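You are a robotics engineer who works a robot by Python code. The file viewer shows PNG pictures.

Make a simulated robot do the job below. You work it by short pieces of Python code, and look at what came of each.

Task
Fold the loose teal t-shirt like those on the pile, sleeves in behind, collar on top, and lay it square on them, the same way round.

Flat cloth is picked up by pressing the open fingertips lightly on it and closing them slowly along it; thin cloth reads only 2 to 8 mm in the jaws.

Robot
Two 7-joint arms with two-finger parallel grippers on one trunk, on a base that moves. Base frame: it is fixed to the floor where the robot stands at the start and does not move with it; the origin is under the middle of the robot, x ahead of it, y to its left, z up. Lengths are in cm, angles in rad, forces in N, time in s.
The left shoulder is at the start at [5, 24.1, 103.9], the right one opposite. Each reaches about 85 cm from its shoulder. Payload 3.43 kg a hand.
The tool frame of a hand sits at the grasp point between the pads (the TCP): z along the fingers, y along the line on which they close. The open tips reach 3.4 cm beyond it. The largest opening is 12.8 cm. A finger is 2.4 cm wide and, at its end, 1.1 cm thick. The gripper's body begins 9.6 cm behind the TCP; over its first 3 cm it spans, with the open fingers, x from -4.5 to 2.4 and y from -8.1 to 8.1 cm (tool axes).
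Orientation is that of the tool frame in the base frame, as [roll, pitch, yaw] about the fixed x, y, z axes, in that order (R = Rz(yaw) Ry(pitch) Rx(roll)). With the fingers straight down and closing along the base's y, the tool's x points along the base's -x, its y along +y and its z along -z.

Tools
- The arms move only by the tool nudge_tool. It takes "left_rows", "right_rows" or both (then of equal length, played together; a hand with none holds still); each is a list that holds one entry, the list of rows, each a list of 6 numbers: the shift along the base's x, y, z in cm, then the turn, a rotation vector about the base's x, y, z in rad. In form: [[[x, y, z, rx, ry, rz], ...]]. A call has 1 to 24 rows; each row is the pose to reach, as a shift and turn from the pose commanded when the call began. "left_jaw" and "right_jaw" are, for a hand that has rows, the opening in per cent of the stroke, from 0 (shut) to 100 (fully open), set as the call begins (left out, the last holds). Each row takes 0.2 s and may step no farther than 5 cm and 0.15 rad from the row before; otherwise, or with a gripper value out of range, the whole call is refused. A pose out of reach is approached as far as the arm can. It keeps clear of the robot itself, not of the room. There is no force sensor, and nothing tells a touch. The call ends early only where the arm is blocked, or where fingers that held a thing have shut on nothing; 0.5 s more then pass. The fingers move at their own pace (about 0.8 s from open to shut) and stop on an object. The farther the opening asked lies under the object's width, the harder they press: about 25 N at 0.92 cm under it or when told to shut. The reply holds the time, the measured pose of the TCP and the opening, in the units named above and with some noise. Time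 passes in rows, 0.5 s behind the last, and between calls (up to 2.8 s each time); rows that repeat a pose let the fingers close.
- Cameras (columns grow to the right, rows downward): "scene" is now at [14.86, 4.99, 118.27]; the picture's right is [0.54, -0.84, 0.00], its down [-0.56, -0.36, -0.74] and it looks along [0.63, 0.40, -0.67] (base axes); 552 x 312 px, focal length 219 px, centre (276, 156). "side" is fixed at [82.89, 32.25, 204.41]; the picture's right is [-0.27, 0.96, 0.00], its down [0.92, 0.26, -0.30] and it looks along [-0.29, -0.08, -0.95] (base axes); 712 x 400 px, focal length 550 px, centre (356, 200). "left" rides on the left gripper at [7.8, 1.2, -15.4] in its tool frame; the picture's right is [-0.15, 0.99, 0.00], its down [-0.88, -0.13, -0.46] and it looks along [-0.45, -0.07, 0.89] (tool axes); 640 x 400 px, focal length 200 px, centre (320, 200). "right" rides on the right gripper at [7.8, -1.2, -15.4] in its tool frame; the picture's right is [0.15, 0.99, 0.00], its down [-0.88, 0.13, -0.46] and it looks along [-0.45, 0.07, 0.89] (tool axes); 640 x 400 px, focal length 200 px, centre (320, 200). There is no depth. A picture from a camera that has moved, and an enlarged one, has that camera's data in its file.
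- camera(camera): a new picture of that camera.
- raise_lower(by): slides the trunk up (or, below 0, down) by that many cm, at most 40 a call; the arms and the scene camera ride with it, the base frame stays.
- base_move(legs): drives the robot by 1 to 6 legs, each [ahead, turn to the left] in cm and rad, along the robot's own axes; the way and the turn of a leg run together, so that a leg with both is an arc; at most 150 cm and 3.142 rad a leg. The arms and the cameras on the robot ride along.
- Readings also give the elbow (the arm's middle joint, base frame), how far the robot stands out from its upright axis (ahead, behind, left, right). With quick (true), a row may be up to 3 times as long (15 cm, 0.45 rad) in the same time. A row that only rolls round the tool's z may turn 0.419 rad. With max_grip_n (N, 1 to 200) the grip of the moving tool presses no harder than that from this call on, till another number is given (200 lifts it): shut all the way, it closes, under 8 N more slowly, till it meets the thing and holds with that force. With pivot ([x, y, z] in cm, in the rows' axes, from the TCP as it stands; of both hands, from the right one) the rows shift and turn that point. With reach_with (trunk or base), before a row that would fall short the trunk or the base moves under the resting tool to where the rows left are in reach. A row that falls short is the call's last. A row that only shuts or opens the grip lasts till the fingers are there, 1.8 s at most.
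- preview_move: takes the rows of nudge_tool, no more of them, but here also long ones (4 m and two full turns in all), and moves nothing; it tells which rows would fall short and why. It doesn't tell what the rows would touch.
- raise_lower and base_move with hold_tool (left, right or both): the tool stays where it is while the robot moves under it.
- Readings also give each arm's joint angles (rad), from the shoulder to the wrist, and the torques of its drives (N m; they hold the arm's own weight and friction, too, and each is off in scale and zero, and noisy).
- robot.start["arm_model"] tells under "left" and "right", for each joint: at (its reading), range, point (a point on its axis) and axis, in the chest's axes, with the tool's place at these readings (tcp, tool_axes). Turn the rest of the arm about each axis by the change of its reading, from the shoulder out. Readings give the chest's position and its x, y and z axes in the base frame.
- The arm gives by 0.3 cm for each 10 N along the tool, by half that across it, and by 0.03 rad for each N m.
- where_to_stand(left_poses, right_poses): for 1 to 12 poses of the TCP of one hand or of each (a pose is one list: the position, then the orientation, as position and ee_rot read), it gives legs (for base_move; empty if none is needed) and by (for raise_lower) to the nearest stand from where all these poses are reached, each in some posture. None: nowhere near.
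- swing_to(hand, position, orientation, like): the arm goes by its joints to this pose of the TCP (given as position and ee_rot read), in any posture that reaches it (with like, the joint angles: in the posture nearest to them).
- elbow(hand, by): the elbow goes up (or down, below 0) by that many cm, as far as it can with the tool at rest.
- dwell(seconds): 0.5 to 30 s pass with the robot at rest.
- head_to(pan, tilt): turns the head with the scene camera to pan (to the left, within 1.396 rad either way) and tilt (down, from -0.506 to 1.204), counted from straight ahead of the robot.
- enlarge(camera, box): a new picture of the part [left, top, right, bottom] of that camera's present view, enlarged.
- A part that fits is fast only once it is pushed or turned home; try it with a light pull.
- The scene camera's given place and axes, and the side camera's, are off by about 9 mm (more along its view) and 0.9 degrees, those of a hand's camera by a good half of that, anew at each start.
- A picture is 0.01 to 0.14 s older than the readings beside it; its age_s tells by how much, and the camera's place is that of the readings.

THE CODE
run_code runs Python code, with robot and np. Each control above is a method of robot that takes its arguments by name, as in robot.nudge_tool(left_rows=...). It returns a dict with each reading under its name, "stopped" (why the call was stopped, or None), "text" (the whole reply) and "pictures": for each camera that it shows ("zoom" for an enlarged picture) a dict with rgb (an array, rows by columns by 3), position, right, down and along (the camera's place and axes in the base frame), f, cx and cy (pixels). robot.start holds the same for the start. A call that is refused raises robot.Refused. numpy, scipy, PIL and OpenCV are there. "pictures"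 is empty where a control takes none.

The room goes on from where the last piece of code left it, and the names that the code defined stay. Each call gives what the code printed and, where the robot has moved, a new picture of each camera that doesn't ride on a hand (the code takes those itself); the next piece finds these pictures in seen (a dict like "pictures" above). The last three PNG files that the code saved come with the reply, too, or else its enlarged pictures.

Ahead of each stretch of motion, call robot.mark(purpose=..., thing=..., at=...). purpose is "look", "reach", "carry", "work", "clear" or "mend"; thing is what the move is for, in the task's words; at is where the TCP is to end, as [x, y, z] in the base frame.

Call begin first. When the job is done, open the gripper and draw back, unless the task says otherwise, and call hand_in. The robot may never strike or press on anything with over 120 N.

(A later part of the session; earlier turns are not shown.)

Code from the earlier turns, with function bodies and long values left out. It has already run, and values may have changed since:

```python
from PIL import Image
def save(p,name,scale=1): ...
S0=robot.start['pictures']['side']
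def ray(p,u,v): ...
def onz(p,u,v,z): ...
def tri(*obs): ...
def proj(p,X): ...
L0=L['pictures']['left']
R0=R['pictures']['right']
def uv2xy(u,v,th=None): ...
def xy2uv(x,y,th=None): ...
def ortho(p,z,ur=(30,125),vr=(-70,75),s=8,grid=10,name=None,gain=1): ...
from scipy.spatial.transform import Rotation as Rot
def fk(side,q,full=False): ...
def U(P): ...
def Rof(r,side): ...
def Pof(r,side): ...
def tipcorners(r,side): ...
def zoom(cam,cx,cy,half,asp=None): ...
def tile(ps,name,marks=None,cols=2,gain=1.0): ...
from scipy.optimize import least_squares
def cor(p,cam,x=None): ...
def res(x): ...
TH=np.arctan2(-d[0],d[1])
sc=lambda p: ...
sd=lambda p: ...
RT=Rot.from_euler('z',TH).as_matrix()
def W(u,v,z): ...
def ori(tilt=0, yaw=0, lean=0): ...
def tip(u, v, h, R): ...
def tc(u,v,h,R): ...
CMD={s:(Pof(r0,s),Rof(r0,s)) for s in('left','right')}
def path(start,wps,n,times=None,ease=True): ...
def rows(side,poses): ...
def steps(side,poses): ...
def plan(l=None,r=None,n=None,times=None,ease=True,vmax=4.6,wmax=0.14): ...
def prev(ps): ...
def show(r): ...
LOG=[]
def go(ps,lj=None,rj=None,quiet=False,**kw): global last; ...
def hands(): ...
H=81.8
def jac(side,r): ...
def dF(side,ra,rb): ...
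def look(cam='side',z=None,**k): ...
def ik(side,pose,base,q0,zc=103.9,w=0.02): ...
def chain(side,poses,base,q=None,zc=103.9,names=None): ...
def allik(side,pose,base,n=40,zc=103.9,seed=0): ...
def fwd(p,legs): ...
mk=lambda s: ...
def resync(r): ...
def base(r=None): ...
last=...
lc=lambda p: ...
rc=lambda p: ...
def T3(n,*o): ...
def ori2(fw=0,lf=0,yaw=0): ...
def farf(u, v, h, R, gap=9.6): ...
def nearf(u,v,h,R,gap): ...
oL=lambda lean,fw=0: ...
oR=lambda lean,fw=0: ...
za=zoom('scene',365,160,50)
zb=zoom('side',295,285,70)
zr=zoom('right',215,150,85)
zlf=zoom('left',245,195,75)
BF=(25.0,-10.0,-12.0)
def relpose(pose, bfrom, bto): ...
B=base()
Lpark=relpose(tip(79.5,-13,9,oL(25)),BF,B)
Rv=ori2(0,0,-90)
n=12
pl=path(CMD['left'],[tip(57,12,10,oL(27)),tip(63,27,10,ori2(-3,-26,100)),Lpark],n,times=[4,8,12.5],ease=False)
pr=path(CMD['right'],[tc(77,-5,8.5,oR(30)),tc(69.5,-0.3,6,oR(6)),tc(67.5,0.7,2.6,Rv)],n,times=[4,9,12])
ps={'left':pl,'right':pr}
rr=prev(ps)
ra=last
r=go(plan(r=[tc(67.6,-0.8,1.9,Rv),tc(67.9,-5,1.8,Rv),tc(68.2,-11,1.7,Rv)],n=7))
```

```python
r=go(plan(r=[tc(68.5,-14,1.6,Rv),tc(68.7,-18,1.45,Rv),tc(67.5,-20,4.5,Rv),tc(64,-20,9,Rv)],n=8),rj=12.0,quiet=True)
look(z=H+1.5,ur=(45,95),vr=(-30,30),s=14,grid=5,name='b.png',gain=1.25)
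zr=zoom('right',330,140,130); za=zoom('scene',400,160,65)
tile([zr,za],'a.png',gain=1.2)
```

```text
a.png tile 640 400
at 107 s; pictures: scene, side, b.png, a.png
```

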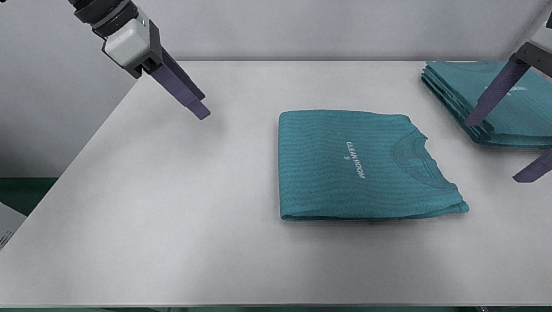

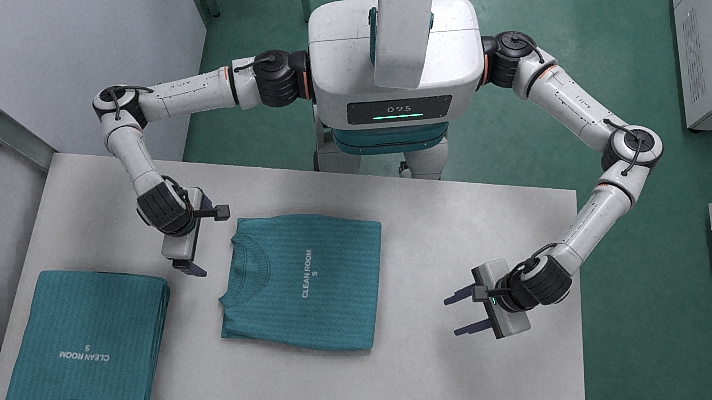

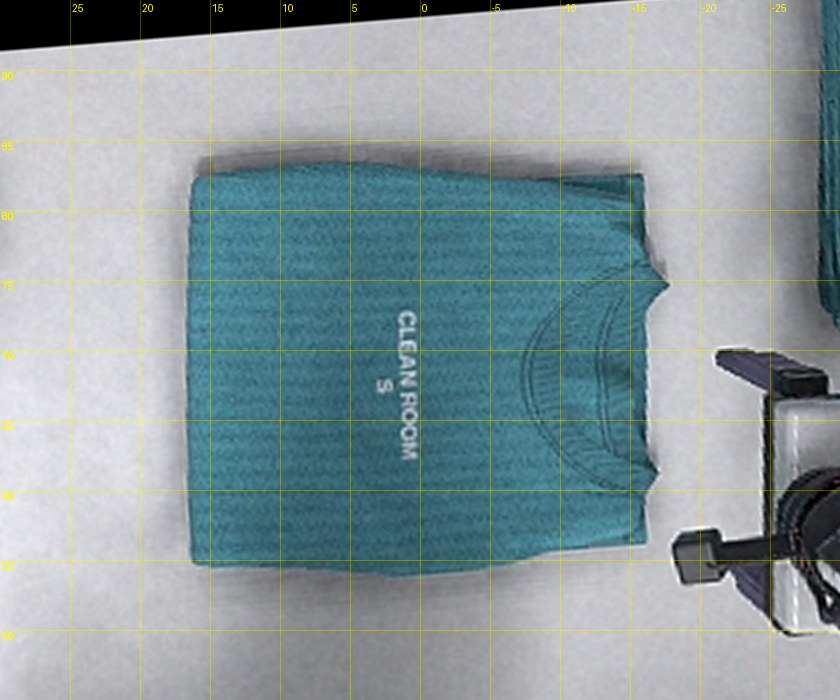

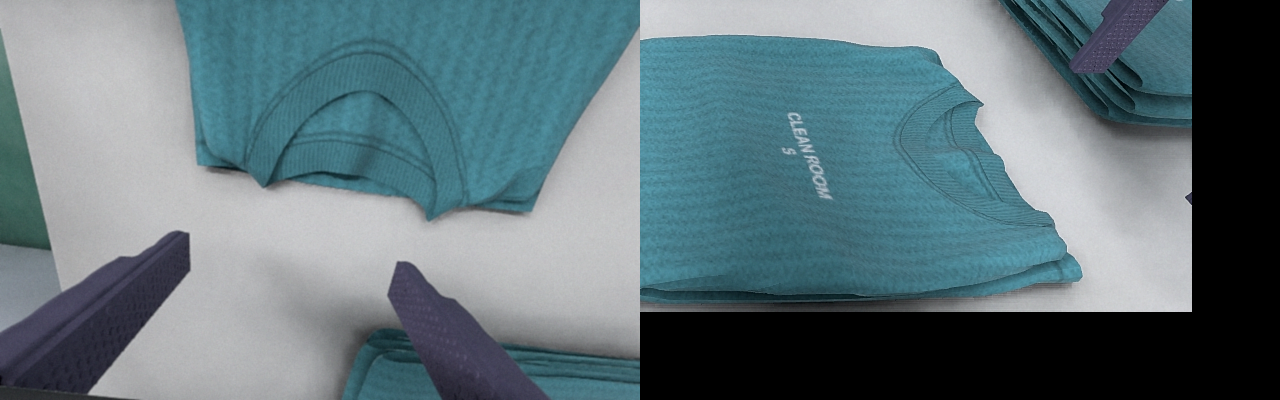

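```python
def Rh_(psi,lean,dy=0,side=0):
    # hand holding the collar end: psi = turn of the shirt, lean = fingers point toward the collar end, dy = extra turn, side = roll toward the far (+) side
    return RT@Rot.from_euler('z',psi+dy,degrees=True).as_matrix()@Rot.from_euler('y',-side,degrees=True).as_matrix()@Rot.from_euler('x',-lean,degrees=True).as_matrix()@Rot.from_euler('z',90,degrees=True).as_matrix()@np.diag([-1.,1,-1])
def pair(u,v,h,psi,lean,half=9.8,dl=0,dr=0,sl=0,sr=0,leanr=None):
    e=np.array([np.cos(np.radians(psi)),np.sin(np.radians(psi))])
    return tip(u+half*e[0],v+half*e[1],h,Rh_(psi,lean,dl,sl)),tip(u-half*e[0],v-half*e[1],h,Rh_(psi,lean if leanr is None else leanr,dr,sr))
WP=[pair(69.1,-13.3,1,0,22,sl=-7,sr=7),pair(69,-12,12,0,22,sl=-5,sr=5),pair(68.5,-14,26,3,24,sl=-3,sr=3),pair(68,-20,36,22,27,dl=-3),pair(67,-31,39,58,30,dl=-8,dr=-3),pair(66,-42,35,90,32,dl=-12,dr=-6),
    pair(76,-42,29,90,34,dl=-13,dr=-7),pair(87,-42,18.5,90,42,dl=-15,dr=-8),pair(95,-42,10.5,90,52,dl=-17,dr=-10),pair(102,-42,7.2,90,59,dl=-19,dr=-11)]
for BF in((25.5,-8,-13),):
  for zc in(104,):
    for qr in([1.7,0.3,-1.5,2.0,-1.2,1.9,2.7],[2.2,0.2,-1.9,2.0,-0.8,1.6,2.7]):
        chain('right',[w[1] for w in WP],BF,np.array(qr),zc); print()
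    chain('left',[w[0] for w in WP],BF,None,zc)
```

```text
right 0 err 0.00 [ 2.41 -0.28 -2.07  1.74 -0.91  1.26  2.95] elbow [ 47. -27. 125.] wrist [ 56.  -4. 108.]
right 1 err 0.00 [ 2.52 -0.2  -1.92  1.56 -0.78  1.54  2.79] elbow [ 44. -29. 128.] wrist [ 57.  -3. 119.]
right 2 err 0.00 [ 2.64 -0.13 -1.83  1.28 -0.73  1.91  2.52] elbow [ 41. -30. 130.] wrist [ 57.  -5. 133.]
right 3 err 0.00 [ 2.87  0.01 -2.05  1.22 -0.72  1.96  1.83] elbow [ 34. -33. 134.] wrist [ 55. -13. 142.]
right 4 err 0.00 [ 2.88  0.5  -2.05  1.43 -1.02  1.79  1.1 ] elbow [ 30. -48. 131.] wrist [ 52. -32. 145.]
right 5 err 0.00 [ 2.74  0.87 -2.05  1.41 -1.14  1.61  0.36] elbow [ 29. -57. 123.] wrist [ 53. -50. 140.]
right 6 err 0.00 [ 2.52  0.76 -2.08  1.32 -1.2   1.36  0.36] elbow [ 35. -56. 123.] wrist [ 62. -50. 134.]
right 7 err 0.00 [ 2.25  0.69 -2.14  1.3  -1.37  0.95  0.48] elbow [ 41. -55. 119.] wrist [ 70. -49. 121.]
right 8 err 0.00 [ 2.02  0.58 -2.21  1.2  -1.67  0.6   0.76] elbow [ 46. -53. 115.] wrist [ 75. -48. 110.]
right 9 err 0.00 [ 1.82  0.39 -2.2   0.88 -1.74  0.41  0.82] elbow [ 51. -49. 110.] wrist [ 80. -47. 104.]

right 0 err 0.00 [ 2.41 -0.28 -2.07  1.74 -0.91  1.26  2.95] elbow [ 47. -27. 125.] wrist [ 56.  -4. 108.]
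right 1 err 0.00 [ 2.52 -0.2  -1.92  1.56 -0.78  1.54  2.79] elbow [ 44. -29. 128.] wrist [ 57.  -3. 119.]
right 2 err 0.00 [ 2.64 -0.13 -1.83  1.28 -0.73  1.91  2.52] elbow [ 41. -30. 130.] wrist [ 57.  -5. 133.]
right 3 err 0.00 [ 2.87  0.01 -2.05  1.22 -0.72  1.96  1.83] elbow [ 34. -33. 134.] wrist [ 55. -13. 142.]
right 4 err 0.00 [ 2.88  0.5  -2.05  1.43 -1.02  1.79  1.1 ] elbow [ 30. -48. 131.] wrist [ 52. -32. 145.]
right 5 err 0.00 [ 2.74  0.87 -2.05  1.41 -1.14  1.61  0.36] elbow [ 29. -57. 123.] wrist [ 53. -50. 140.]
right 6 err 0.00 [ 2.52  0.76 -2.08  1.32 -1.2   1.36  0.36] elbow [ 35. -56. 123.] wrist [ 62. -50. 134.]
right 7 err 0.00 [ 2.25  0.69 -2.14  1.3  -1.37  0.95  0.48] elbow [ 41. -55. 119.] wrist [ 70. -49. 121.]
right 8 err 0.00 [ 2.02  0.58 -2.21  1.2  -1.67  0.6   0.76] elbow [ 46. -53. 115.] wrist [ 75. -48. 110.]
right 9 err 0.00 [ 1.82  0.39 -2.2   0.88 -1.74  0.41  0.82] elbow [ 51. -49. 110.] wrist [ 80. -47. 104.]

left 0 err 0.00 [ 1.74  0.5  -1.71  1.36 -1.12  1.27 -0.53] elbow [ 66.  21. 108.] wrist [ 82.  -4. 108.]
left 1 err 0.00 [ 1.92  0.51 -1.64  1.31 -1.04  1.45 -0.5 ] elbow [ 65.  21. 113.] wrist [ 81.  -3. 119.]
left 2 err 0.00 [ 2.13  0.36 -1.56  1.03 -0.95  1.66 -0.46] elbow [ 62.  18. 120.] wrist [ 79.  -4. 133.]
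left 3 err 0.00 [ 2.32  0.21 -1.57  0.83 -0.97  1.7  -0.2 ] elbow [ 59.  14. 125.] wrist [ 73.  -6. 142.]
left 4 err 0.00 [ 2.51  0.03 -1.66  0.89 -1.02  1.62  0.49] elbow [ 54.   9. 129.] wrist [ 63. -15. 145.]
left 5 err 0.76 [ 2.51 -0.35 -1.57  0.72 -1.24  1.74  1.12] elbow [ 49.  -2. 127.] wrist [ 53. -28. 140.]
left 6 err 0.00 [ 2.32 -0.34 -1.69  0.67 -1.34  1.58  1.  ] elbow [ 54.  -2. 123.] wrist [ 62. -29. 134.]
left 7 err 0.00 [ 2.1  -0.22 -1.87  0.85 -1.55  1.23  1.08] elbow [ 59.   0. 118.] wrist [ 70. -28. 121.]
left 8 err 0.00 [ 1.92 -0.19 -2.04  0.87 -1.81  0.92  1.22] elbow [ 62.   0. 113.] wrist [ 75. -26. 110.]
left 9 err 0.00 [ 1.73 -0.25 -2.11  0.57 -1.9   0.7   1.13] elbow [ 62.  -1. 108.] wrist [ 81. -25. 104.]
at 107 s; pictures: none, as the robot has not moved
```

```python
FL=np.diag([-1.,-1,1])
def pair(u,v,h,psi,lean,half=9.8,dl=0,dr=0,sl=0,sr=0,leanr=None):
    e=np.array([np.cos(np.radians(psi)),np.sin(np.radians(psi))])
    return tip(u+half*e[0],v+half*e[1],h,Rh_(psi,lean,dl,sl)),tip(u-half*e[0],v-half*e[1],h,Rh_(psi,lean if leanr is None else leanr,dr,sr)@FL)
def mkWP():
  return [pair(69.1,-13.3,1,0,25,sl=-7,sr=7,leanr=12),pair(69,-13,12,0,27,sl=-5,sr=5,leanr=16),pair(68.5,-15,26,3,30,sl=-3,sr=3,leanr=24),pair(68,-21,36,24,34,dl=-10,dr=-6,leanr=31),pair(67.5,-32,39,60,38,dl=-22,dr=-16,leanr=36),pair(67,-42,35,90,42,dl=-30,dr=-24,leanr=40),
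    pair(76,-42,29,90,43,dl=-29,dr=-22,leanr=40),pair(87,-42,18.5,90,47,dl=-26,dr=-19,leanr=43),pair(95,-42,10.5,90,54,dl=-23,dr=-15,leanr=47),pair(102,-42,7.2,90,59,dl=-21,dr=-13,leanr=51)]
WP=mkWP()
for BF in((25.5,-8,-12),):
  for zc in(104,110):
    for qr in([1.7,0.1,-1.5,2.0,-1.2,1.7,0.0],[2.1,0.0,-1.9,2.0,-0.8,1.5,0.0]):
        chain('right',[w[1] for w in WP],BF,np.array(qr),zc); print()
    chain('left',[w[0] for w in WP],BF,None,zc); print()
```

```text
right 0 err 0.00 [ 1.81  0.06 -1.6   1.88 -1.46  1.7   0.04] elbow [ 55. -39. 111.] wrist [ 56.  -9. 109.]
right 1 err 0.00 [ 1.99 -0.01 -1.43  1.67 -1.25  1.92 -0.07] elbow [ 53. -36. 117.] wrist [ 57.  -7. 120.]
right 2 err 0.00 [ 2.57 -0.07 -1.76  1.33 -0.81  1.96 -0.56] elbow [ 43. -32. 130.] wrist [ 57.  -6. 133.]
right 3 err 0.00 [ 2.92 -0.01 -2.13  1.25 -0.72  1.96 -1.29] elbow [ 34. -32. 134.] wrist [ 55. -13. 142.]
right 4 err 0.00 [ 2.92  0.46 -2.11  1.48 -1.1   1.79 -1.86] elbow [ 30. -46. 132.] wrist [ 52. -30. 143.]
right 5 err 0.00 [ 2.86  0.86 -2.16  1.61 -1.31  1.53 -2.36] elbow [ 28. -56. 124.] wrist [ 52. -45. 138.]
right 6 err 0.00 [ 2.62  0.77 -2.19  1.51 -1.37  1.31 -2.36] elbow [ 34. -55. 124.] wrist [ 61. -46. 132.]
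right 7 err 0.00 [ 2.3   0.64 -2.22  1.36 -1.5   0.98 -2.33] elbow [ 41. -54. 120.] wrist [ 70. -46. 121.]
right 8 err 0.00 [ 2.04  0.52 -2.22  1.12 -1.56  0.72 -2.39] elbow [ 47. -52. 115.] wrist [ 77. -47. 112.]
right 9 err 0.00 [ 1.79  0.33 -2.11  0.68 -1.45  0.62 -2.65] elbow [ 52. -47. 110.] wrist [ 82. -47. 107.]

right 0 err 0.00 [ 2.19 -0.01 -1.91  1.88 -1.17  1.31 -0.06] elbow [ 51. -36. 122.] wrist [ 56.  -9. 109.]
right 1 err 0.00 [ 2.33 -0.01 -1.75  1.67 -0.97  1.61 -0.22] elbow [ 48. -35. 125.] wrist [ 57.  -7. 120.]
right 2 err 0.00 [ 2.57 -0.07 -1.76  1.33 -0.81  1.96 -0.56] elbow [ 43. -32. 130.] wrist [ 57.  -6. 133.]
right 3 err 0.00 [ 2.92 -0.01 -2.13  1.25 -0.72  1.96 -1.29] elbow [ 34. -32. 134.] wrist [ 55. -13. 142.]
right 4 err 0.00 [ 2.92  0.46 -2.11  1.48 -1.1   1.79 -1.86] elbow [ 30. -46. 132.] wrist [ 52. -30. 143.]
right 5 err 0.00 [ 2.86  0.86 -2.16  1.61 -1.31  1.53 -2.36] elbow [ 28. -56. 124.] wrist [ 52. -45. 138.]
right 6 err 0.00 [ 2.62  0.77 -2.19  1.51 -1.37  1.31 -2.36] elbow [ 34. -55. 124.] wrist [ 61. -46. 132.]
right 7 err 0.00 [ 2.3   0.64 -2.22  1.36 -1.5   0.98 -2.33] elbow [ 41. -54. 120.] wrist [ 70. -46. 121.]
right 8 err 0.00 [ 2.04  0.52 -2.22  1.12 -1.56  0.72 -2.39] elbow [ 47. -52. 115.] wrist [ 77. -47. 112.]
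right 9 err 0.00 [ 1.79  0.33 -2.11  0.68 -1.45  0.62 -2.65] elbow [ 52. -47. 110.] wrist [ 82. -47. 107.]

left 0 err 0.00 [ 1.72  0.52 -1.69  1.36 -1.11  1.24 -0.55] elbow [ 65.  22. 108.] wrist [ 82.  -3. 108.]
left 1 err 0.00 [ 1.88  0.52 -1.61  1.33 -1.02  1.38 -0.52] elbow [ 64.  22. 113.] wrist [ 81.  -2. 118.]
left 2 err 0.00 [ 2.09  0.41 -1.53  1.09 -0.94  1.56 -0.46] elbow [ 62.  19. 119.] wrist [ 79.  -2. 132.]
left 3 err 0.00 [ 2.28  0.3  -1.51  0.96 -0.95  1.58 -0.25] elbow [ 59.  17. 124.] wrist [ 74.  -3. 141.]
left 4 err 0.00 [ 2.47  0.17 -1.6   1.11 -1.04  1.42  0.38] elbow [ 55.  14. 128.] wrist [ 63. -11. 143.]
left 5 err 0.00 [ 2.61 -0.13 -1.71  1.14 -1.12  1.35  1.  ] elbow [ 49.   5. 130.] wrist [ 52. -24. 138.]
left 6 err 0.00 [ 2.45 -0.11 -1.84  1.15 -1.24  1.19  0.97] elbow [ 54.   5. 127.] wrist [ 61. -24. 131.]
left 7 err 0.00 [ 2.21 -0.12 -2.03  1.1  -1.46  0.94  1.05] elbow [ 59.   4. 121.] wrist [ 70. -24. 120.]
left 8 err 0.00 [ 2.   -0.18 -2.2   0.97 -1.7   0.73  1.23] elbow [ 61.   2. 116.] wrist [ 76. -24. 109.]
left 9 err 0.00 [ 1.76 -0.29 -2.24  0.55 -1.73  0.62  1.08] elbow [ 62.  -2. 108.] wrist [ 81. -24. 104.]

right 0 err 0.00 [ 1.71  0.05 -1.71  1.9  -1.59  1.62  0.07] elbow [ 56. -39. 114.] wrist [ 56.  -9. 109.]
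right 1 err 0.00 [ 1.89 -0.   -1.52  1.76 -1.34  1.84 -0.01] elbow [ 55. -37. 120.] wrist [ 57.  -7. 120.]
right 2 err 0.00 [ 2.34 -0.03 -1.6   1.5  -0.99  1.96 -0.34] elbow [ 48. -34. 131.] wrist [ 57.  -6. 133.]
right 3 err 0.00 [ 2.71  0.12 -1.87  1.48 -0.89  1.96 -0.99] elbow [ 38. -37. 138.] wrist [ 55. -13. 142.]
right 4 err 0.00 [ 2.74  0.61 -1.91  1.72 -1.25  1.83 -1.65] elbow [ 33. -51. 134.] wrist [ 52. -30. 143.]
right 5 err 0.00 [ 2.66  1.02 -1.98  1.81 -1.48  1.56 -2.23] elbow [ 29. -59. 125.] wrist [ 52. -45. 138.]
right 6 err 0.00 [ 2.44  0.9  -2.03  1.68 -1.57  1.32 -2.24] elbow [ 34. -58. 125.] wrist [ 61. -46. 132.]
right 7 err 0.00 [ 2.12  0.73 -2.08  1.45 -1.73  0.98 -2.22] elbow [ 42. -56. 122.] wrist [ 70. -46. 121.]
right 8 err 0.00 [ 1.87  0.57 -2.09  1.15 -1.8   0.71 -2.28] elbow [ 48. -53. 117.] wrist [ 77. -47. 112.]
right 9 err 0.00 [ 1.65  0.35 -1.98  0.68 -1.66  0.57 -2.57] elbow [ 53. -48. 112.] wrist [ 82. -47. 107.]

right 0 err 0.00 [ 2.1  -0.07 -2.01  1.9  -1.28  1.2   0.01] elbow [ 53. -34. 125.] wrist [ 56.  -9. 109.]
right 1 err 0.00 [ 2.24 -0.04 -1.83  1.76 -1.06  1.49 -0.15] elbow [ 50. -35. 129.] wrist [ 57.  -7. 120.]
right 2 err 0.00 [ 2.42 -0.04 -1.69  1.5  -0.91  1.88 -0.39] elbow [ 46. -34. 133.] wrist [ 57.  -6. 133.]
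right 3 err 0.00 [ 2.71  0.12 -1.87  1.48 -0.89  1.96 -0.99] elbow [ 38. -37. 138.] wrist [ 55. -13. 142.]
right 4 err 0.00 [ 2.74  0.61 -1.91  1.72 -1.25  1.83 -1.65] elbow [ 33. -51. 134.] wrist [ 52. -30. 143.]
right 5 err 0.00 [ 2.66  1.02 -1.98  1.81 -1.48  1.56 -2.23] elbow [ 29. -59. 125.] wrist [ 52. -45. 138.]
right 6 err 0.00 [ 2.44  0.9  -2.03  1.68 -1.57  1.32 -2.24] elbow [ 34. -58. 125.] wrist [ 61. -46. 132.]
right 7 err 0.00 [ 2.12  0.73 -2.08  1.45 -1.73  0.98 -2.22] elbow [ 42. -56. 122.] wrist [ 70. -46. 121.]
right 8 err 0.00 [ 1.87  0.57 -2.09  1.15 -1.8   0.71 -2.28] elbow [ 48. -53. 117.] wrist [ 77. -47. 112.]
right 9 err 0.00 [ 1.65  0.35 -1.98  0.68 -1.66  0.57 -2.57] elbow [ 53. -48. 112.] wrist [ 82. -47. 107.]

left 0 err 0.00 [ 1.62  0.51 -1.73  1.37 -1.16  1.14 -0.58] elbow [ 66.  22. 111.] wrist [ 82.  -3. 108.]
left 1 err 0.00 [ 1.79  0.56 -1.65  1.41 -1.08  1.27 -0.53] elbow [ 65.  23. 116.] wrist [ 81.  -2. 118.]
left 2 err 0.00 [ 2.    0.49 -1.56  1.28 -0.99  1.43 -0.43] elbow [ 63.  22. 122.] wrist [ 79.  -2. 132.]
left 3 err 0.00 [ 2.19  0.42 -1.53  1.22 -0.99  1.43 -0.17] elbow [ 61.  20. 127.] wrist [ 74.  -3. 141.]
left 4 err 0.00 [ 2.4   0.27 -1.62  1.36 -1.12  1.29  0.5 ] elbow [ 57.  16. 132.] wrist [ 63. -11. 143.]
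left 5 err 0.00 [ 2.56 -0.09 -1.73  1.36 -1.22  1.25  1.16] elbow [ 51.   6. 135.] wrist [ 52. -24. 138.]
left 6 err 0.00 [ 2.39 -0.08 -1.88  1.32 -1.35  1.09  1.13] elbow [ 55.   6. 132.] wrist [ 61. -24. 131.]
left 7 err 0.00 [ 2.13 -0.12 -2.08  1.2  -1.6   0.87  1.21] elbow [ 60.   4. 125.] wrist [ 70. -24. 120.]
left 8 err 0.00 [ 1.9  -0.19 -2.24  0.99 -1.87  0.69  1.38] elbow [ 62.   1. 119.] wrist [ 76. -24. 109.]
left 9 err 0.00 [ 1.62 -0.3  -2.21  0.5  -1.91  0.58  1.17] elbow [ 62.  -2. 110.] wrist [ 81. -24. 104.]
at 107 s; pictures: none, as the robot has not moved
```

```python
def mkWP():
  return [pair(69.1,-13.3,1,0,25,sl=-7,sr=7,leanr=10),pair(69,-13.5,12,0,27,sl=-5,sr=5,leanr=10),pair(69,-16,26,4,30,sl=-3,sr=3,leanr=12),pair(69,-22,36,26,34,dl=-8,dr=-4,leanr=16),pair(68.5,-32,38.5,60,38,dl=-18,dr=-8,leanr=17),pair(67.5,-42,35,90,40,dl=-26,dr=-10,leanr=16),
    pair(76,-42,29,90,42,dl=-26,dr=-10,leanr=20),pair(87,-42,18.5,90,47,dl=-25,dr=-11,leanr=30),pair(95,-42,10.5,90,54,dl=-23,dr=-12,leanr=41),pair(102,-42,7.2,90,59,dl=-21,dr=-13,leanr=51)]
WP=mkWP(); BF=(25.5,-8,-12)
for qr in([1.7,0.1,-1.5,2.0,-1.2,1.7,0.0],[2.1,0.0,-1.9,2.0,-0.8,1.5,0.0]):
    chain('right',[w[1] for w in WP],BF,np.array(qr),104); print()
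chain('left',[w[0] for w in WP],BF,None,104)
print('door at floor',U(onz(sd(S0),184,160,0)),U(onz(sd(S0),206,25,0)),U(onz(rc(R0),268/1.5,2,0)),U(onz(rc(R0),326/1.5,215/1.5,0)),U(onz(lc(L0),240/1.5,152/1.5,0)))
```

```text
right 0 err 0.00 [ 1.8   0.09 -1.59  1.91 -1.47  1.68  0.03] elbow [ 55. -40. 111.] wrist [ 56. -10. 109.]
right 1 err 0.00 [ 1.96  0.09 -1.4   1.75 -1.25  1.86 -0.08] elbow [ 53. -39. 116.] wrist [ 57. -10. 120.]
right 2 err 0.00 [ 2.38  0.12 -1.53  1.43 -0.93  1.96 -0.47] elbow [ 46. -39. 126.] wrist [ 58. -12. 134.]
right 3 err 0.00 [ 2.81  0.14 -2.1   1.18 -0.66  1.96 -1.38] elbow [ 36. -37. 133.] wrist [ 58. -20. 144.]
right 4 err 0.00 [ 2.75  0.42 -2.11  1.12 -0.92  1.93 -2.16] elbow [ 35. -46. 130.] wrist [ 58. -36. 146.]
right 5 err 0.00 [ 2.59  0.6  -2.1   0.95 -1.03  1.86 -2.91] elbow [ 36. -51. 126.] wrist [ 61. -51. 143.]
right 6 err 0.00 [ 2.42  0.55 -2.11  0.91 -1.07  1.63 -2.91] elbow [ 41. -51. 124.] wrist [ 68. -50. 137.]
right 7 err 0.00 [ 2.19  0.52 -2.14  0.96 -1.18  1.21 -2.82] elbow [ 45. -51. 119.] wrist [ 75. -49. 124.]
right 8 err 0.00 [ 2.    0.46 -2.18  0.94 -1.32  0.83 -2.69] elbow [ 49. -50. 115.] wrist [ 79. -48. 113.]
right 9 err 0.00 [ 1.81  0.32 -2.19  0.68 -1.37  0.59 -2.66] elbow [ 52. -47. 110.] wrist [ 82. -47. 107.]

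right 0 err 0.00 [ 2.19  0.02 -1.91  1.91 -1.18  1.29 -0.07] elbow [ 51. -37. 121.] wrist [ 56. -10. 109.]
right 1 err 0.00 [ 2.31  0.09 -1.74  1.75 -0.98  1.54 -0.23] elbow [ 48. -38. 125.] wrist [ 57. -10. 120.]
right 2 err 0.00 [ 2.45  0.12 -1.62  1.43 -0.86  1.9  -0.52] elbow [ 44. -39. 128.] wrist [ 58. -12. 134.]
right 3 err 0.00 [ 2.81  0.14 -2.1   1.18 -0.66  1.96 -1.38] elbow [ 36. -37. 133.] wrist [ 58. -20. 144.]
right 4 err 0.00 [ 2.75  0.42 -2.11  1.12 -0.92  1.93 -2.16] elbow [ 35. -46. 130.] wrist [ 58. -36. 146.]
right 5 err 0.00 [ 2.59  0.6  -2.1   0.95 -1.03  1.86 -2.91] elbow [ 36. -51. 126.] wrist [ 61. -51. 143.]
right 6 err 0.00 [ 2.42  0.55 -2.11  0.91 -1.07  1.63 -2.91] elbow [ 41. -51. 124.] wrist [ 68. -50. 137.]
right 7 err 0.00 [ 2.19  0.52 -2.14  0.96 -1.18  1.21 -2.82] elbow [ 45. -51. 119.] wrist [ 75. -49. 124.]
right 8 err 0.00 [ 2.    0.46 -2.18  0.94 -1.32  0.83 -2.69] elbow [ 49. -50. 115.] wrist [ 79. -48. 113.]
right 9 err 0.00 [ 1.81  0.32 -2.19  0.68 -1.37  0.59 -2.66] elbow [ 52. -47. 110.] wrist [ 82. -47. 107.]

left 0 err 0.00 [ 1.72  0.52 -1.69  1.36 -1.11  1.24 -0.55] elbow [ 65.  22. 108.] wrist [ 82.  -3. 108.]
left 1 err 0.00 [ 1.88  0.51 -1.61  1.32 -1.02  1.38 -0.51] elbow [ 64.  22. 113.] wrist [ 81.  -2. 118.]
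left 2 err 0.00 [ 2.09  0.38 -1.53  1.06 -0.94  1.56 -0.45] elbow [ 62.  19. 119.] wrist [ 79.  -3. 132.]
left 3 err 0.00 [ 2.28  0.27 -1.53  0.94 -0.97  1.56 -0.19] elbow [ 59.  16. 124.] wrist [ 73.  -4. 141.]
left 4 err 0.00 [ 2.47  0.16 -1.62  1.1  -1.06  1.42  0.44] elbow [ 55.  13. 128.] wrist [ 63. -12. 142.]
left 5 err 0.00 [ 2.6  -0.19 -1.72  1.02 -1.11  1.42  1.  ] elbow [ 49.   4. 130.] wrist [ 53. -25. 138.]
left 6 err 0.00 [ 2.45 -0.15 -1.84  1.09 -1.23  1.23  0.99] elbow [ 53.   4. 127.] wrist [ 61. -25. 132.]
left 7 err 0.00 [ 2.22 -0.13 -2.04  1.1  -1.45  0.94  1.07] elbow [ 59.   4. 122.] wrist [ 70. -24. 120.]
left 8 err 0.00 [ 2.01 -0.19 -2.22  0.97 -1.69  0.72  1.23] elbow [ 61.   2. 116.] wrist [ 76. -24. 109.]
left 9 err 0.00 [ 1.76 -0.29 -2.26  0.55 -1.71  0.61  1.09] elbow [ 62.  -2. 108.] wrist [ 81. -24. 104.]
door at floor [ 12.6 -62.3   0. ] [-50.  -63.7   0. ] [-17.9 -62.5   0. ] [ 43.4 -63.4   0. ] [ -5.4 -62.8   0. ]
at 107 s; pictures: none, as the robot has not moved
```

```python
B=base()
Rpark=relpose(tip(58.3,-13.3,8,Rh_(0,10,0,7)@FL),BF,B); Lpark=relpose(tip(80.4,-13.3,8,Rh_(0,25,0,-7)),BF,B)
robot.mark(purpose='reach',thing='folded teal t-shirt, both corners of the collar end',at=list(tip(58.3,-13.3,0.8,Rh_(0,10,0,7)@FL)[0]))
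ps=plan(l=[Lpark],r=[Rpark]); print(len(ps['left'])); rr=prev(ps)
if 'every row' in rr['text']:
    r=go(ps,lj=4.8,rj=4.4)
    print(r['stands out'])
    def mkWP():
      return [pair(69.1,-13.3,1,0,25,sl=-7,sr=7,leanr=10),pair(69,-13.5,12,0,27,sl=-5,sr=5,leanr=11),pair(69,-16,26,4,30,sl=-3,sr=3,leanr=15),pair(69,-22,36,26,34,dl=-8,dr=-6,leanr=20),pair(68.5,-32,38.5,60,38,dl=-18,dr=-13,leanr=21),pair(67.5,-42,35,90,40,dl=-27,dr=-19,leanr=20),
        pair(76,-42,29,90,42,dl=-27,dr=-19,leanr=23),pair(87,-42,18.5,90,47,dl=-25,dr=-17,leanr=32),pair(95,-42,10.5,90,54,dl=-23,dr=-15,leanr=42),pair(102,-42,7.2,90,59,dl=-21,dr=-13,leanr=51)]
    WP=mkWP()
    prev({'left':[relpose(w[0],BF,B) for w in WP],'right':[relpose(w[1],BF,B) for w in WP]})
```

```text
12
every row is in reach
left tip [76.41 30.02  8.48] err [-0.01 -0.06 -0.03] rot err 0.006 gap 4.72 elbow [ 49.   56.5 110.6]
   q [1.815, 0.459, -1.637, 1.206, -1.035, 1.391, -0.597] tau [15.28, 0.64, 6.37, -0.8, 0.37, -0.39, 0.06]
right tip [55.85 21.79  8.2 ] err [ 0.04 -0.03 -0.01] rot err 0.005 gap 4.43 elbow [ 59.9  -3.7 116.2]
   q [1.976, 0.099, -1.515, 1.85, -1.279, 1.723, -0.017] tau [11.24, 2.96, 6.71, -2.04, -0.37, 0.03, 0.04]
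t 110.4 stopped None base [19.34, 20.05, 0.369] chest [19.07, 19.74, 103.84]
[63.0, 28.0, 43.0, 31.0]
every row is in reach
at 110 s; pictures: scene, side
```

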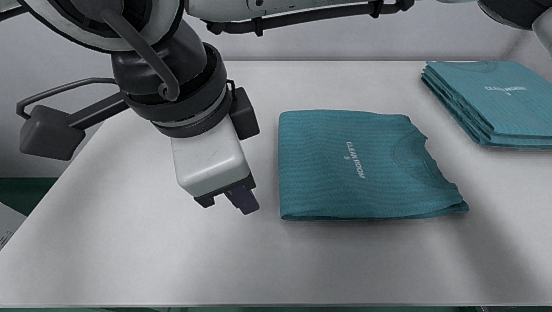

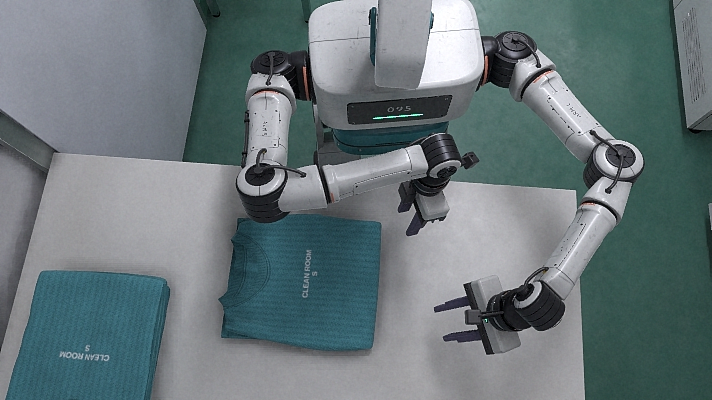

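```python
p0=last['robot x, y, heading']; g=np.r_[uv2xy(25.0,-8.0),TH+np.radians(-12)]
mk=lambda s:[[-8.0,0.8],[s[0],0.0],[3.0,s[1]],[s[2],0.0]]
s_=least_squares(lambda s:(fwd(p0,mk(s))-g)*[1,1,30],[-20,-1.2,15]).x
legs=[[float(a),float(b)] for a,b in mk(s_)]; print(legs,[U(np.r_[fwd(p0,legs[:k])[:2],0])[:2] for k in range(1,5)])
r=robot.base_move(legs=legs); last=r; LOG.append(r); resync(r); show(r); print(base(),r['stands out'])
hl,hr=hands(); tile([hl,hr],'a.png',gain=1.15)
look(z=H+1.0,ur=(30,100),vr=(-65,30),s=11,grid=5,name='b.png',gain=1.25)
```

```text
[[-8.0, 0.8], [-20.51309600779668, 0.0], [3.0, -1.1772120372571027], [18.007640091989078, 0.0]] [array([16.4, 11.6]), array([ 4.8, -5.3]), array([ 7.4, -4.3]), array([25., -8.])]
left tip [ 79.71 -14.89   8.46] err [0. 0. 0.] rot err 0.0 gap 4.72 elbow [ 64.3  19.9 110.6]
   q [1.815, 0.456, -1.637, 1.199, -1.035, 1.398, -0.593] tau [15.14, 0.51, 6.45, -1.11, 0.42, -0.32, -0.02]
right tip [ 57.55 -14.79   8.18] err [0. 0. 0.] rot err 0.0 gap 4.43 elbow [ 51.6 -40.  116.2]
   q [1.976, 0.099, -1.513, 1.85, -1.279, 1.723, -0.019] tau [12.13, 2.55, 6.2, -2.24, -0.29, 0.11, 0.02]
t 118.3 stopped None base [25.52, -2.85, -0.012] chest [25.55, -3.13, 103.84]
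(np.float64(24.44), np.float64(-7.89), np.float64(-12.22)) [63.0, 28.0, 42.0, 31.0]
a.png tile 640 400
at 118 s; pictures: scene, side, a.png, b.png
```

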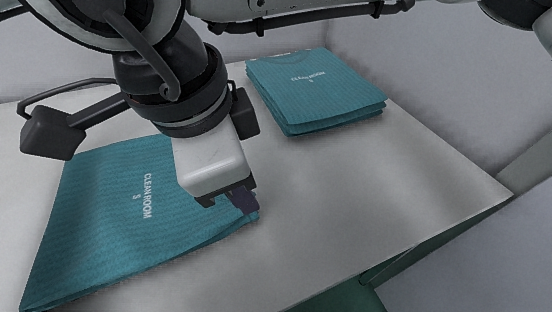

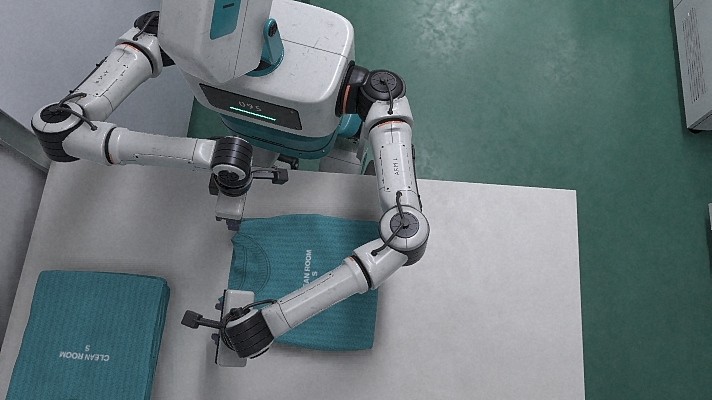

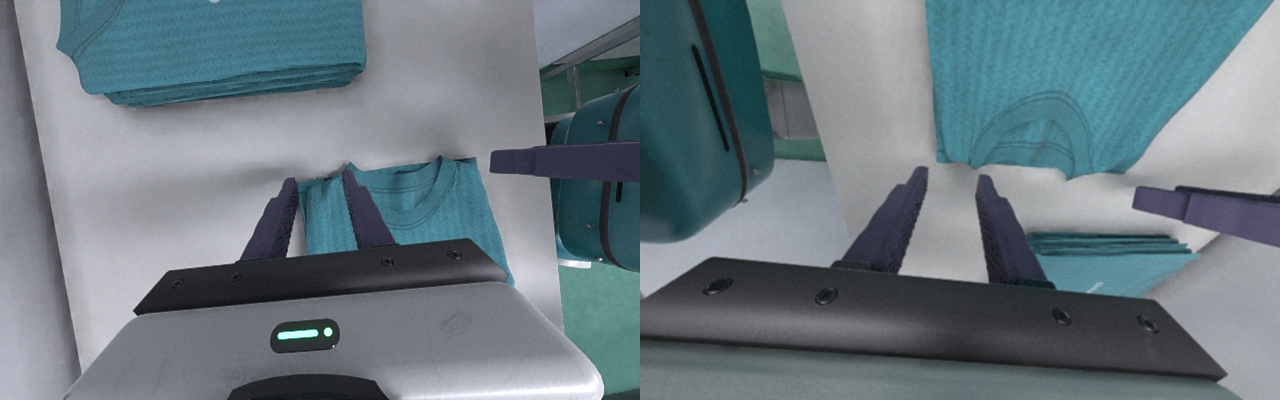

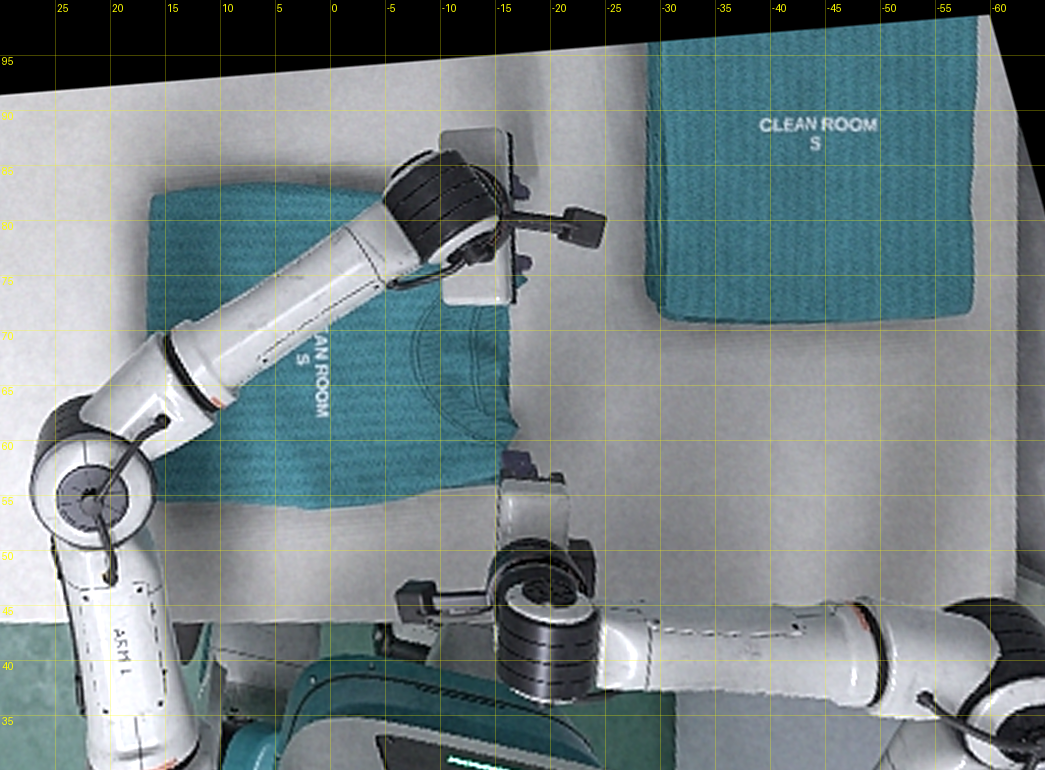

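```python
C2=robot.camera(camera='scene')['pictures']['scene']; zp=zoom('scene',315,92,52)
ortho(sc(zp),87.4,ur=(64,112),vr=(-62,-22),s=14,grid=5,name='a.png',gain=1.15)
ql=zoom('left',350,190,70); qr=zoom('right',380,150,75)
A=ortho(lc(ql),H+1.0,ur=(66,88),vr=(-22,-4),s=24,grid=2,gain=1.2);Bm=ortho(rc(qr),H+1.0,ur=(52,74),vr=(-22,-4),s=24,grid=2,gain=1.2)
J=Image.new('RGB',(A.width+Bm.width,A.height));J.paste(A,(0,0));J.paste(Bm,(A.width,0));J.save('b.png')
tile([ql,qr,zp],'c.png',gain=1.15)
prev({'left':[w[0] for w in WP],'right':[w[1] for w in WP]})
B=base(); chain('right',[w[1] for w in WP],B); chain('left',[w[0] for w in WP],B);
```

```text
c.png tile 640 400
every row is in reach
right 0 err 0.00 [ 1.86  0.09 -1.64  1.87 -1.43  1.61 -0.01] elbow [ 53. -40. 113.] wrist [ 56. -10. 109.]
right 1 err 0.00 [ 2.02  0.08 -1.47  1.7  -1.22  1.82 -0.13] elbow [ 51. -39. 118.] wrist [ 57. -10. 120.]
right 2 err 0.00 [ 2.42  0.07 -1.6   1.37 -0.92  1.96 -0.54] elbow [ 44. -37. 127.] wrist [ 57. -11. 134.]
right 3 err 0.00 [ 2.81  0.07 -2.14  1.14 -0.69  1.96 -1.38] elbow [ 35. -35. 133.] wrist [ 57. -19. 144.]
right 4 err 0.00 [ 2.75  0.4  -2.1   1.14 -0.98  1.9  -2.07] elbow [ 34. -45. 131.] wrist [ 57. -35. 146.]
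right 5 err 0.00 [ 2.61  0.61 -2.11  1.02 -1.08  1.79 -2.72] elbow [ 35. -51. 126.] wrist [ 60. -49. 143.]
right 6 err 0.00 [ 2.43  0.53 -2.12  0.96 -1.12  1.58 -2.72] elbow [ 40. -50. 124.] wrist [ 67. -49. 136.]
right 7 err 0.00 [ 2.18  0.48 -2.14  0.95 -1.23  1.18 -2.68] elbow [ 45. -50. 119.] wrist [ 74. -48. 124.]
right 8 err 0.00 [ 1.98  0.42 -2.18  0.88 -1.35  0.83 -2.63] elbow [ 48. -49. 114.] wrist [ 78. -47. 113.]
right 9 err 0.00 [ 1.75  0.26 -2.12  0.52 -1.33  0.63 -2.79] elbow [ 52. -45. 108.] wrist [ 82. -47. 107.]
left 0 err 0.00 [ 1.71  0.5  -1.68  1.31 -1.1   1.25 -0.58] elbow [ 64.  22. 108.] wrist [ 82.  -3. 108.]
left 1 err 0.00 [ 1.88  0.49 -1.61  1.27 -1.02  1.4  -0.54] elbow [ 64.  21. 112.] wrist [ 81.  -2. 118.]
left 2 err 0.00 [ 2.08  0.35 -1.53  1.   -0.95  1.57 -0.48] elbow [ 62.  18. 119.] wrist [ 79.  -3. 132.]
left 3 err 0.00 [ 2.28  0.25 -1.53  0.87 -0.97  1.57 -0.23] elbow [ 58.  15. 124.] wrist [ 73.  -4. 141.]
left 4 err 0.00 [ 2.45  0.15 -1.62  1.06 -1.07  1.42  0.41] elbow [ 54.  13. 128.] wrist [ 63. -12. 142.]
left 5 err 0.00 [ 2.58 -0.19 -1.72  1.   -1.12  1.42  0.96] elbow [ 49.   4. 129.] wrist [ 53. -25. 138.]
left 6 err 0.00 [ 2.42 -0.14 -1.84  1.06 -1.24  1.23  0.95] elbow [ 53.   4. 126.] wrist [ 61. -24. 132.]
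left 7 err 0.00 [ 2.19 -0.14 -2.03  1.05 -1.45  0.95  1.03] elbow [ 58.   3. 121.] wrist [ 70. -24. 120.]
left 8 err 0.00 [ 1.98 -0.19 -2.2   0.9  -1.67  0.72  1.17] elbow [ 60.   1. 115.] wrist [ 76. -24. 109.]
left 9 err 0.00 [ 1.7  -0.33 -2.21  0.4  -1.66  0.61  0.94] elbow [ 60.  -3. 107.] wrist [ 81. -24. 104.]
at 118 s; pictures: scene, side, a.png, b.png, c.png
```

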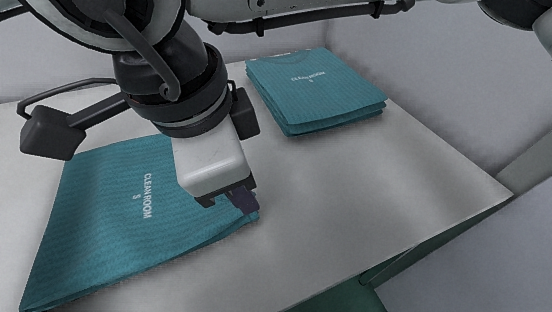

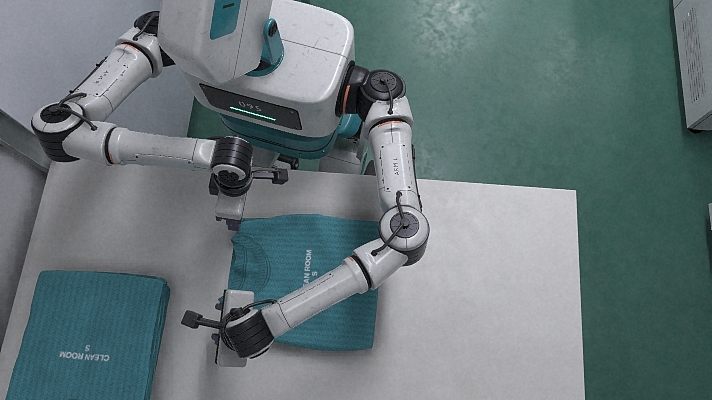

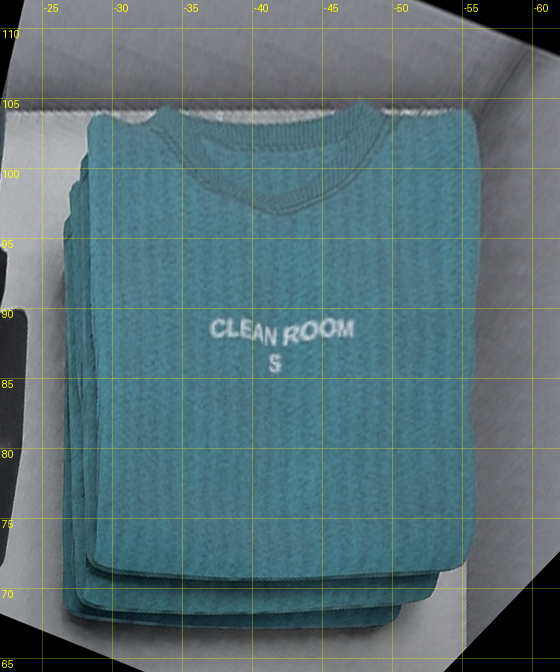

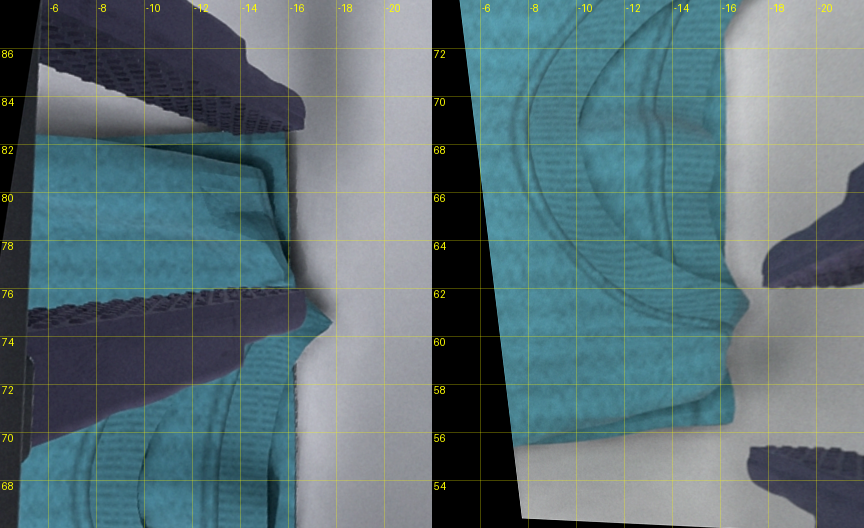

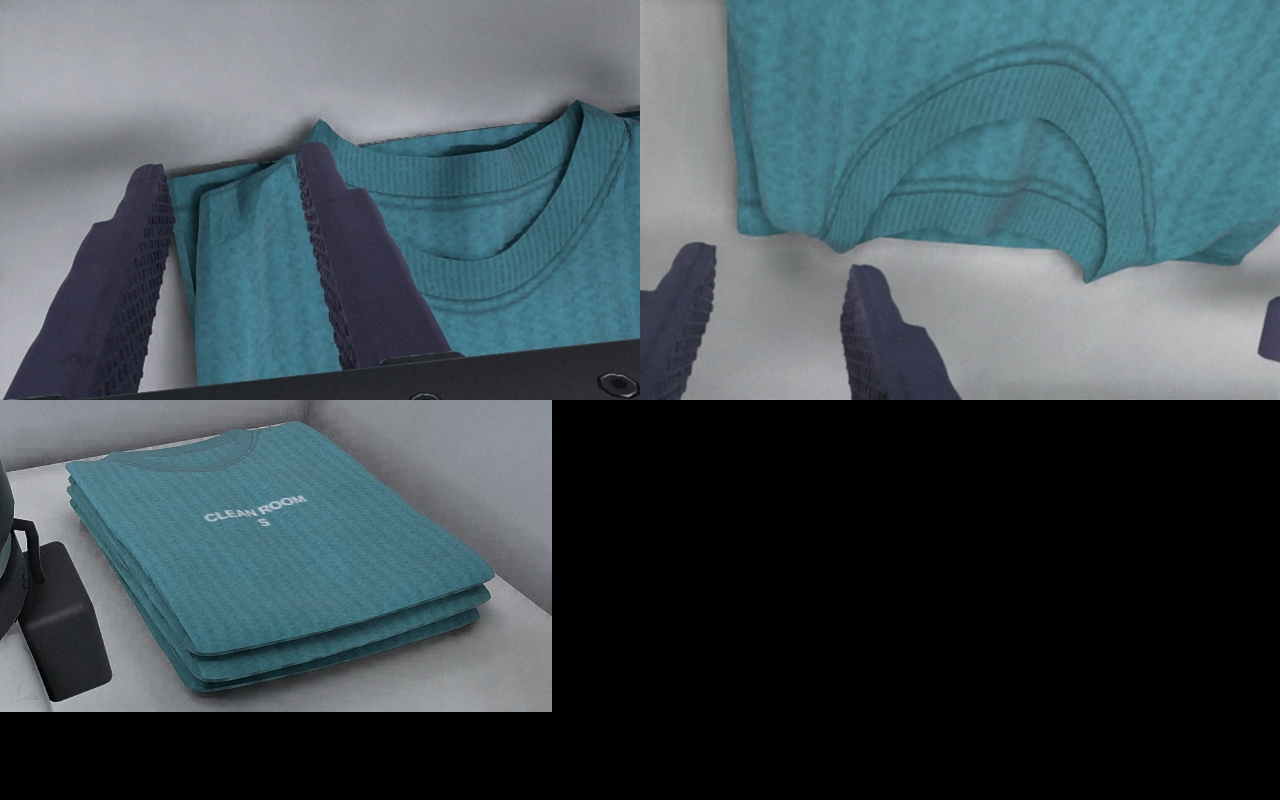

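```python
RLp=Rh_(0,25,0,-7); RRp=Rh_(0,10,0,7)@FL
r=go(plan(l=[tip(80.5,-13.0,3,RLp)],r=[tip(58.0,-13.0,3,RRp)],n=3),quiet=True); ra=r
r=go(plan(l=[tip(80.5,-13.0,0.64,RLp)],r=[tip(58.0,-13.0,0.62,RRp)],n=3))
for s in('left','right'): print(s,dF(s,ra,r))
tile([zoom('left',320,185,55),zoom('right',315,180,55)],'a.png',gain=1.25)
```

```text
left tip [ 80.63 -14.14   1.22] err [ 0.07 -0.05  0.08] rot err 0.004 gap 4.72 elbow [ 64.7  20.7 107.1]
   q [1.693, 0.489, -1.669, 1.232, -1.1, 1.285, -0.635] tau [14.11, -0.15, 5.92, -0.71, 0.36, -0.07, 0.02]
right tip [ 57.99 -14.17   0.93] err [0.02 0.01 0.1 ] rot err 0.002 gap 4.43 elbow [ 53.2 -39.3 112.6]
   q [1.861, 0.066, -1.637, 1.895, -1.426, 1.613, 0.031] tau [11.73, 2.57, 6.04, -1.03, -0.22, 0.01, 0.02]
t 120.4 stopped None base [25.36, -3.31, -0.021] chest [25.58, -3.14, 103.85]
left [-0.3 -0.8 -1.8]
right [-0.3 -0.4 -1. ]
a.png tile 640 400
at 120 s; pictures: scene, side, a.png
```

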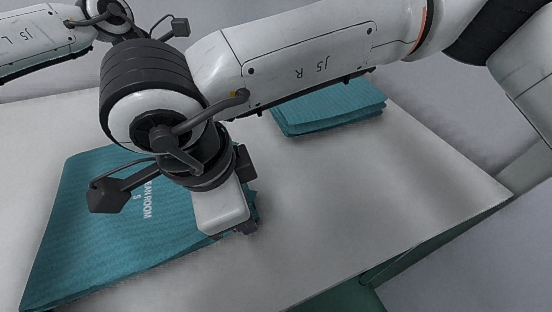

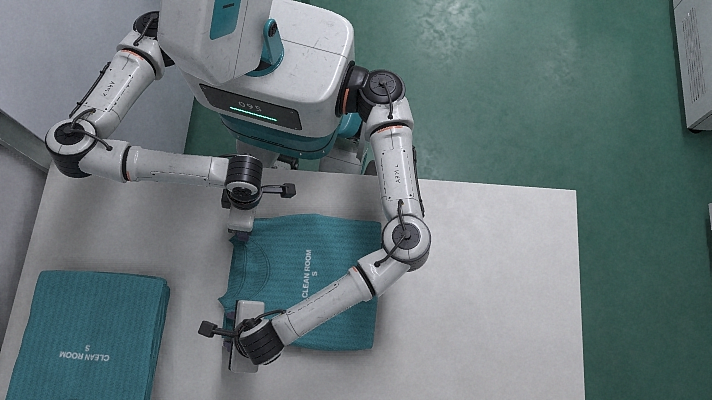

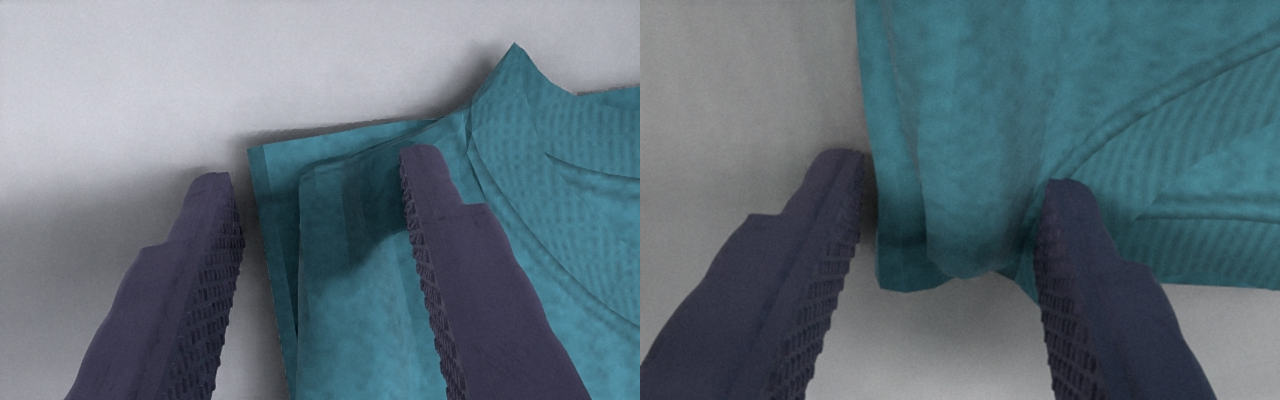

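```python
ps=plan(l=[tip(78.8,-13.0,0.72,RLp)],r=[tip(59.55,-13.0,0.68,RRp)],n=4,ease=False)
ps={s:p+[p[-1]] for s,p in ps.items()}
r=go(ps,lj=0,rj=0,max_grip_n=7)
for s in('left','right'): print(s,dF(s,ra,r))
print(r['chest axes'])
tile([zoom('left',320,185,50),zoom('right',315,180,50),zoom('left',470,165,50),zoom('right',480,190,50)],'a.png',gain=1.25)
```

```text
left tip [ 78.9  -14.12   1.34] err [ 0.05 -0.02  0.11] rot err 0.004 gap 2.95 elbow [ 64.4  21.8 107.3]
   q [1.702, 0.524, -1.67, 1.328, -1.11, 1.262, -0.583] tau [13.53, 0.58, 6.25, -0.28, 0.24, -0.31, -0.02]
right tip [ 59.62 -14.17   0.97] err [ 0.07 -0.    0.08] rot err 0.008 gap 2.7 elbow [ 53.2 -39.3 112.4]
   q [1.855, 0.066, -1.644, 1.847, -1.442, 1.611, -0.016] tau [11.54, 2.11, 5.65, -0.82, -0.07, -0.04, 0.06]
t 121.9 stopped None base [25.36, -3.31, -0.021] chest [25.58, -3.13, 103.84]
left [-0.5 -0.2 -1.9]
right [-0.9 -0.3 -1.9]
[[0.9999, -0.0164, 0.0003], [0.0164, 0.9999, 0.0], [-0.0003, 0.0, 1.0]]
a.png tile 640 400
at 122 s; pictures: scene, side, a.png
```

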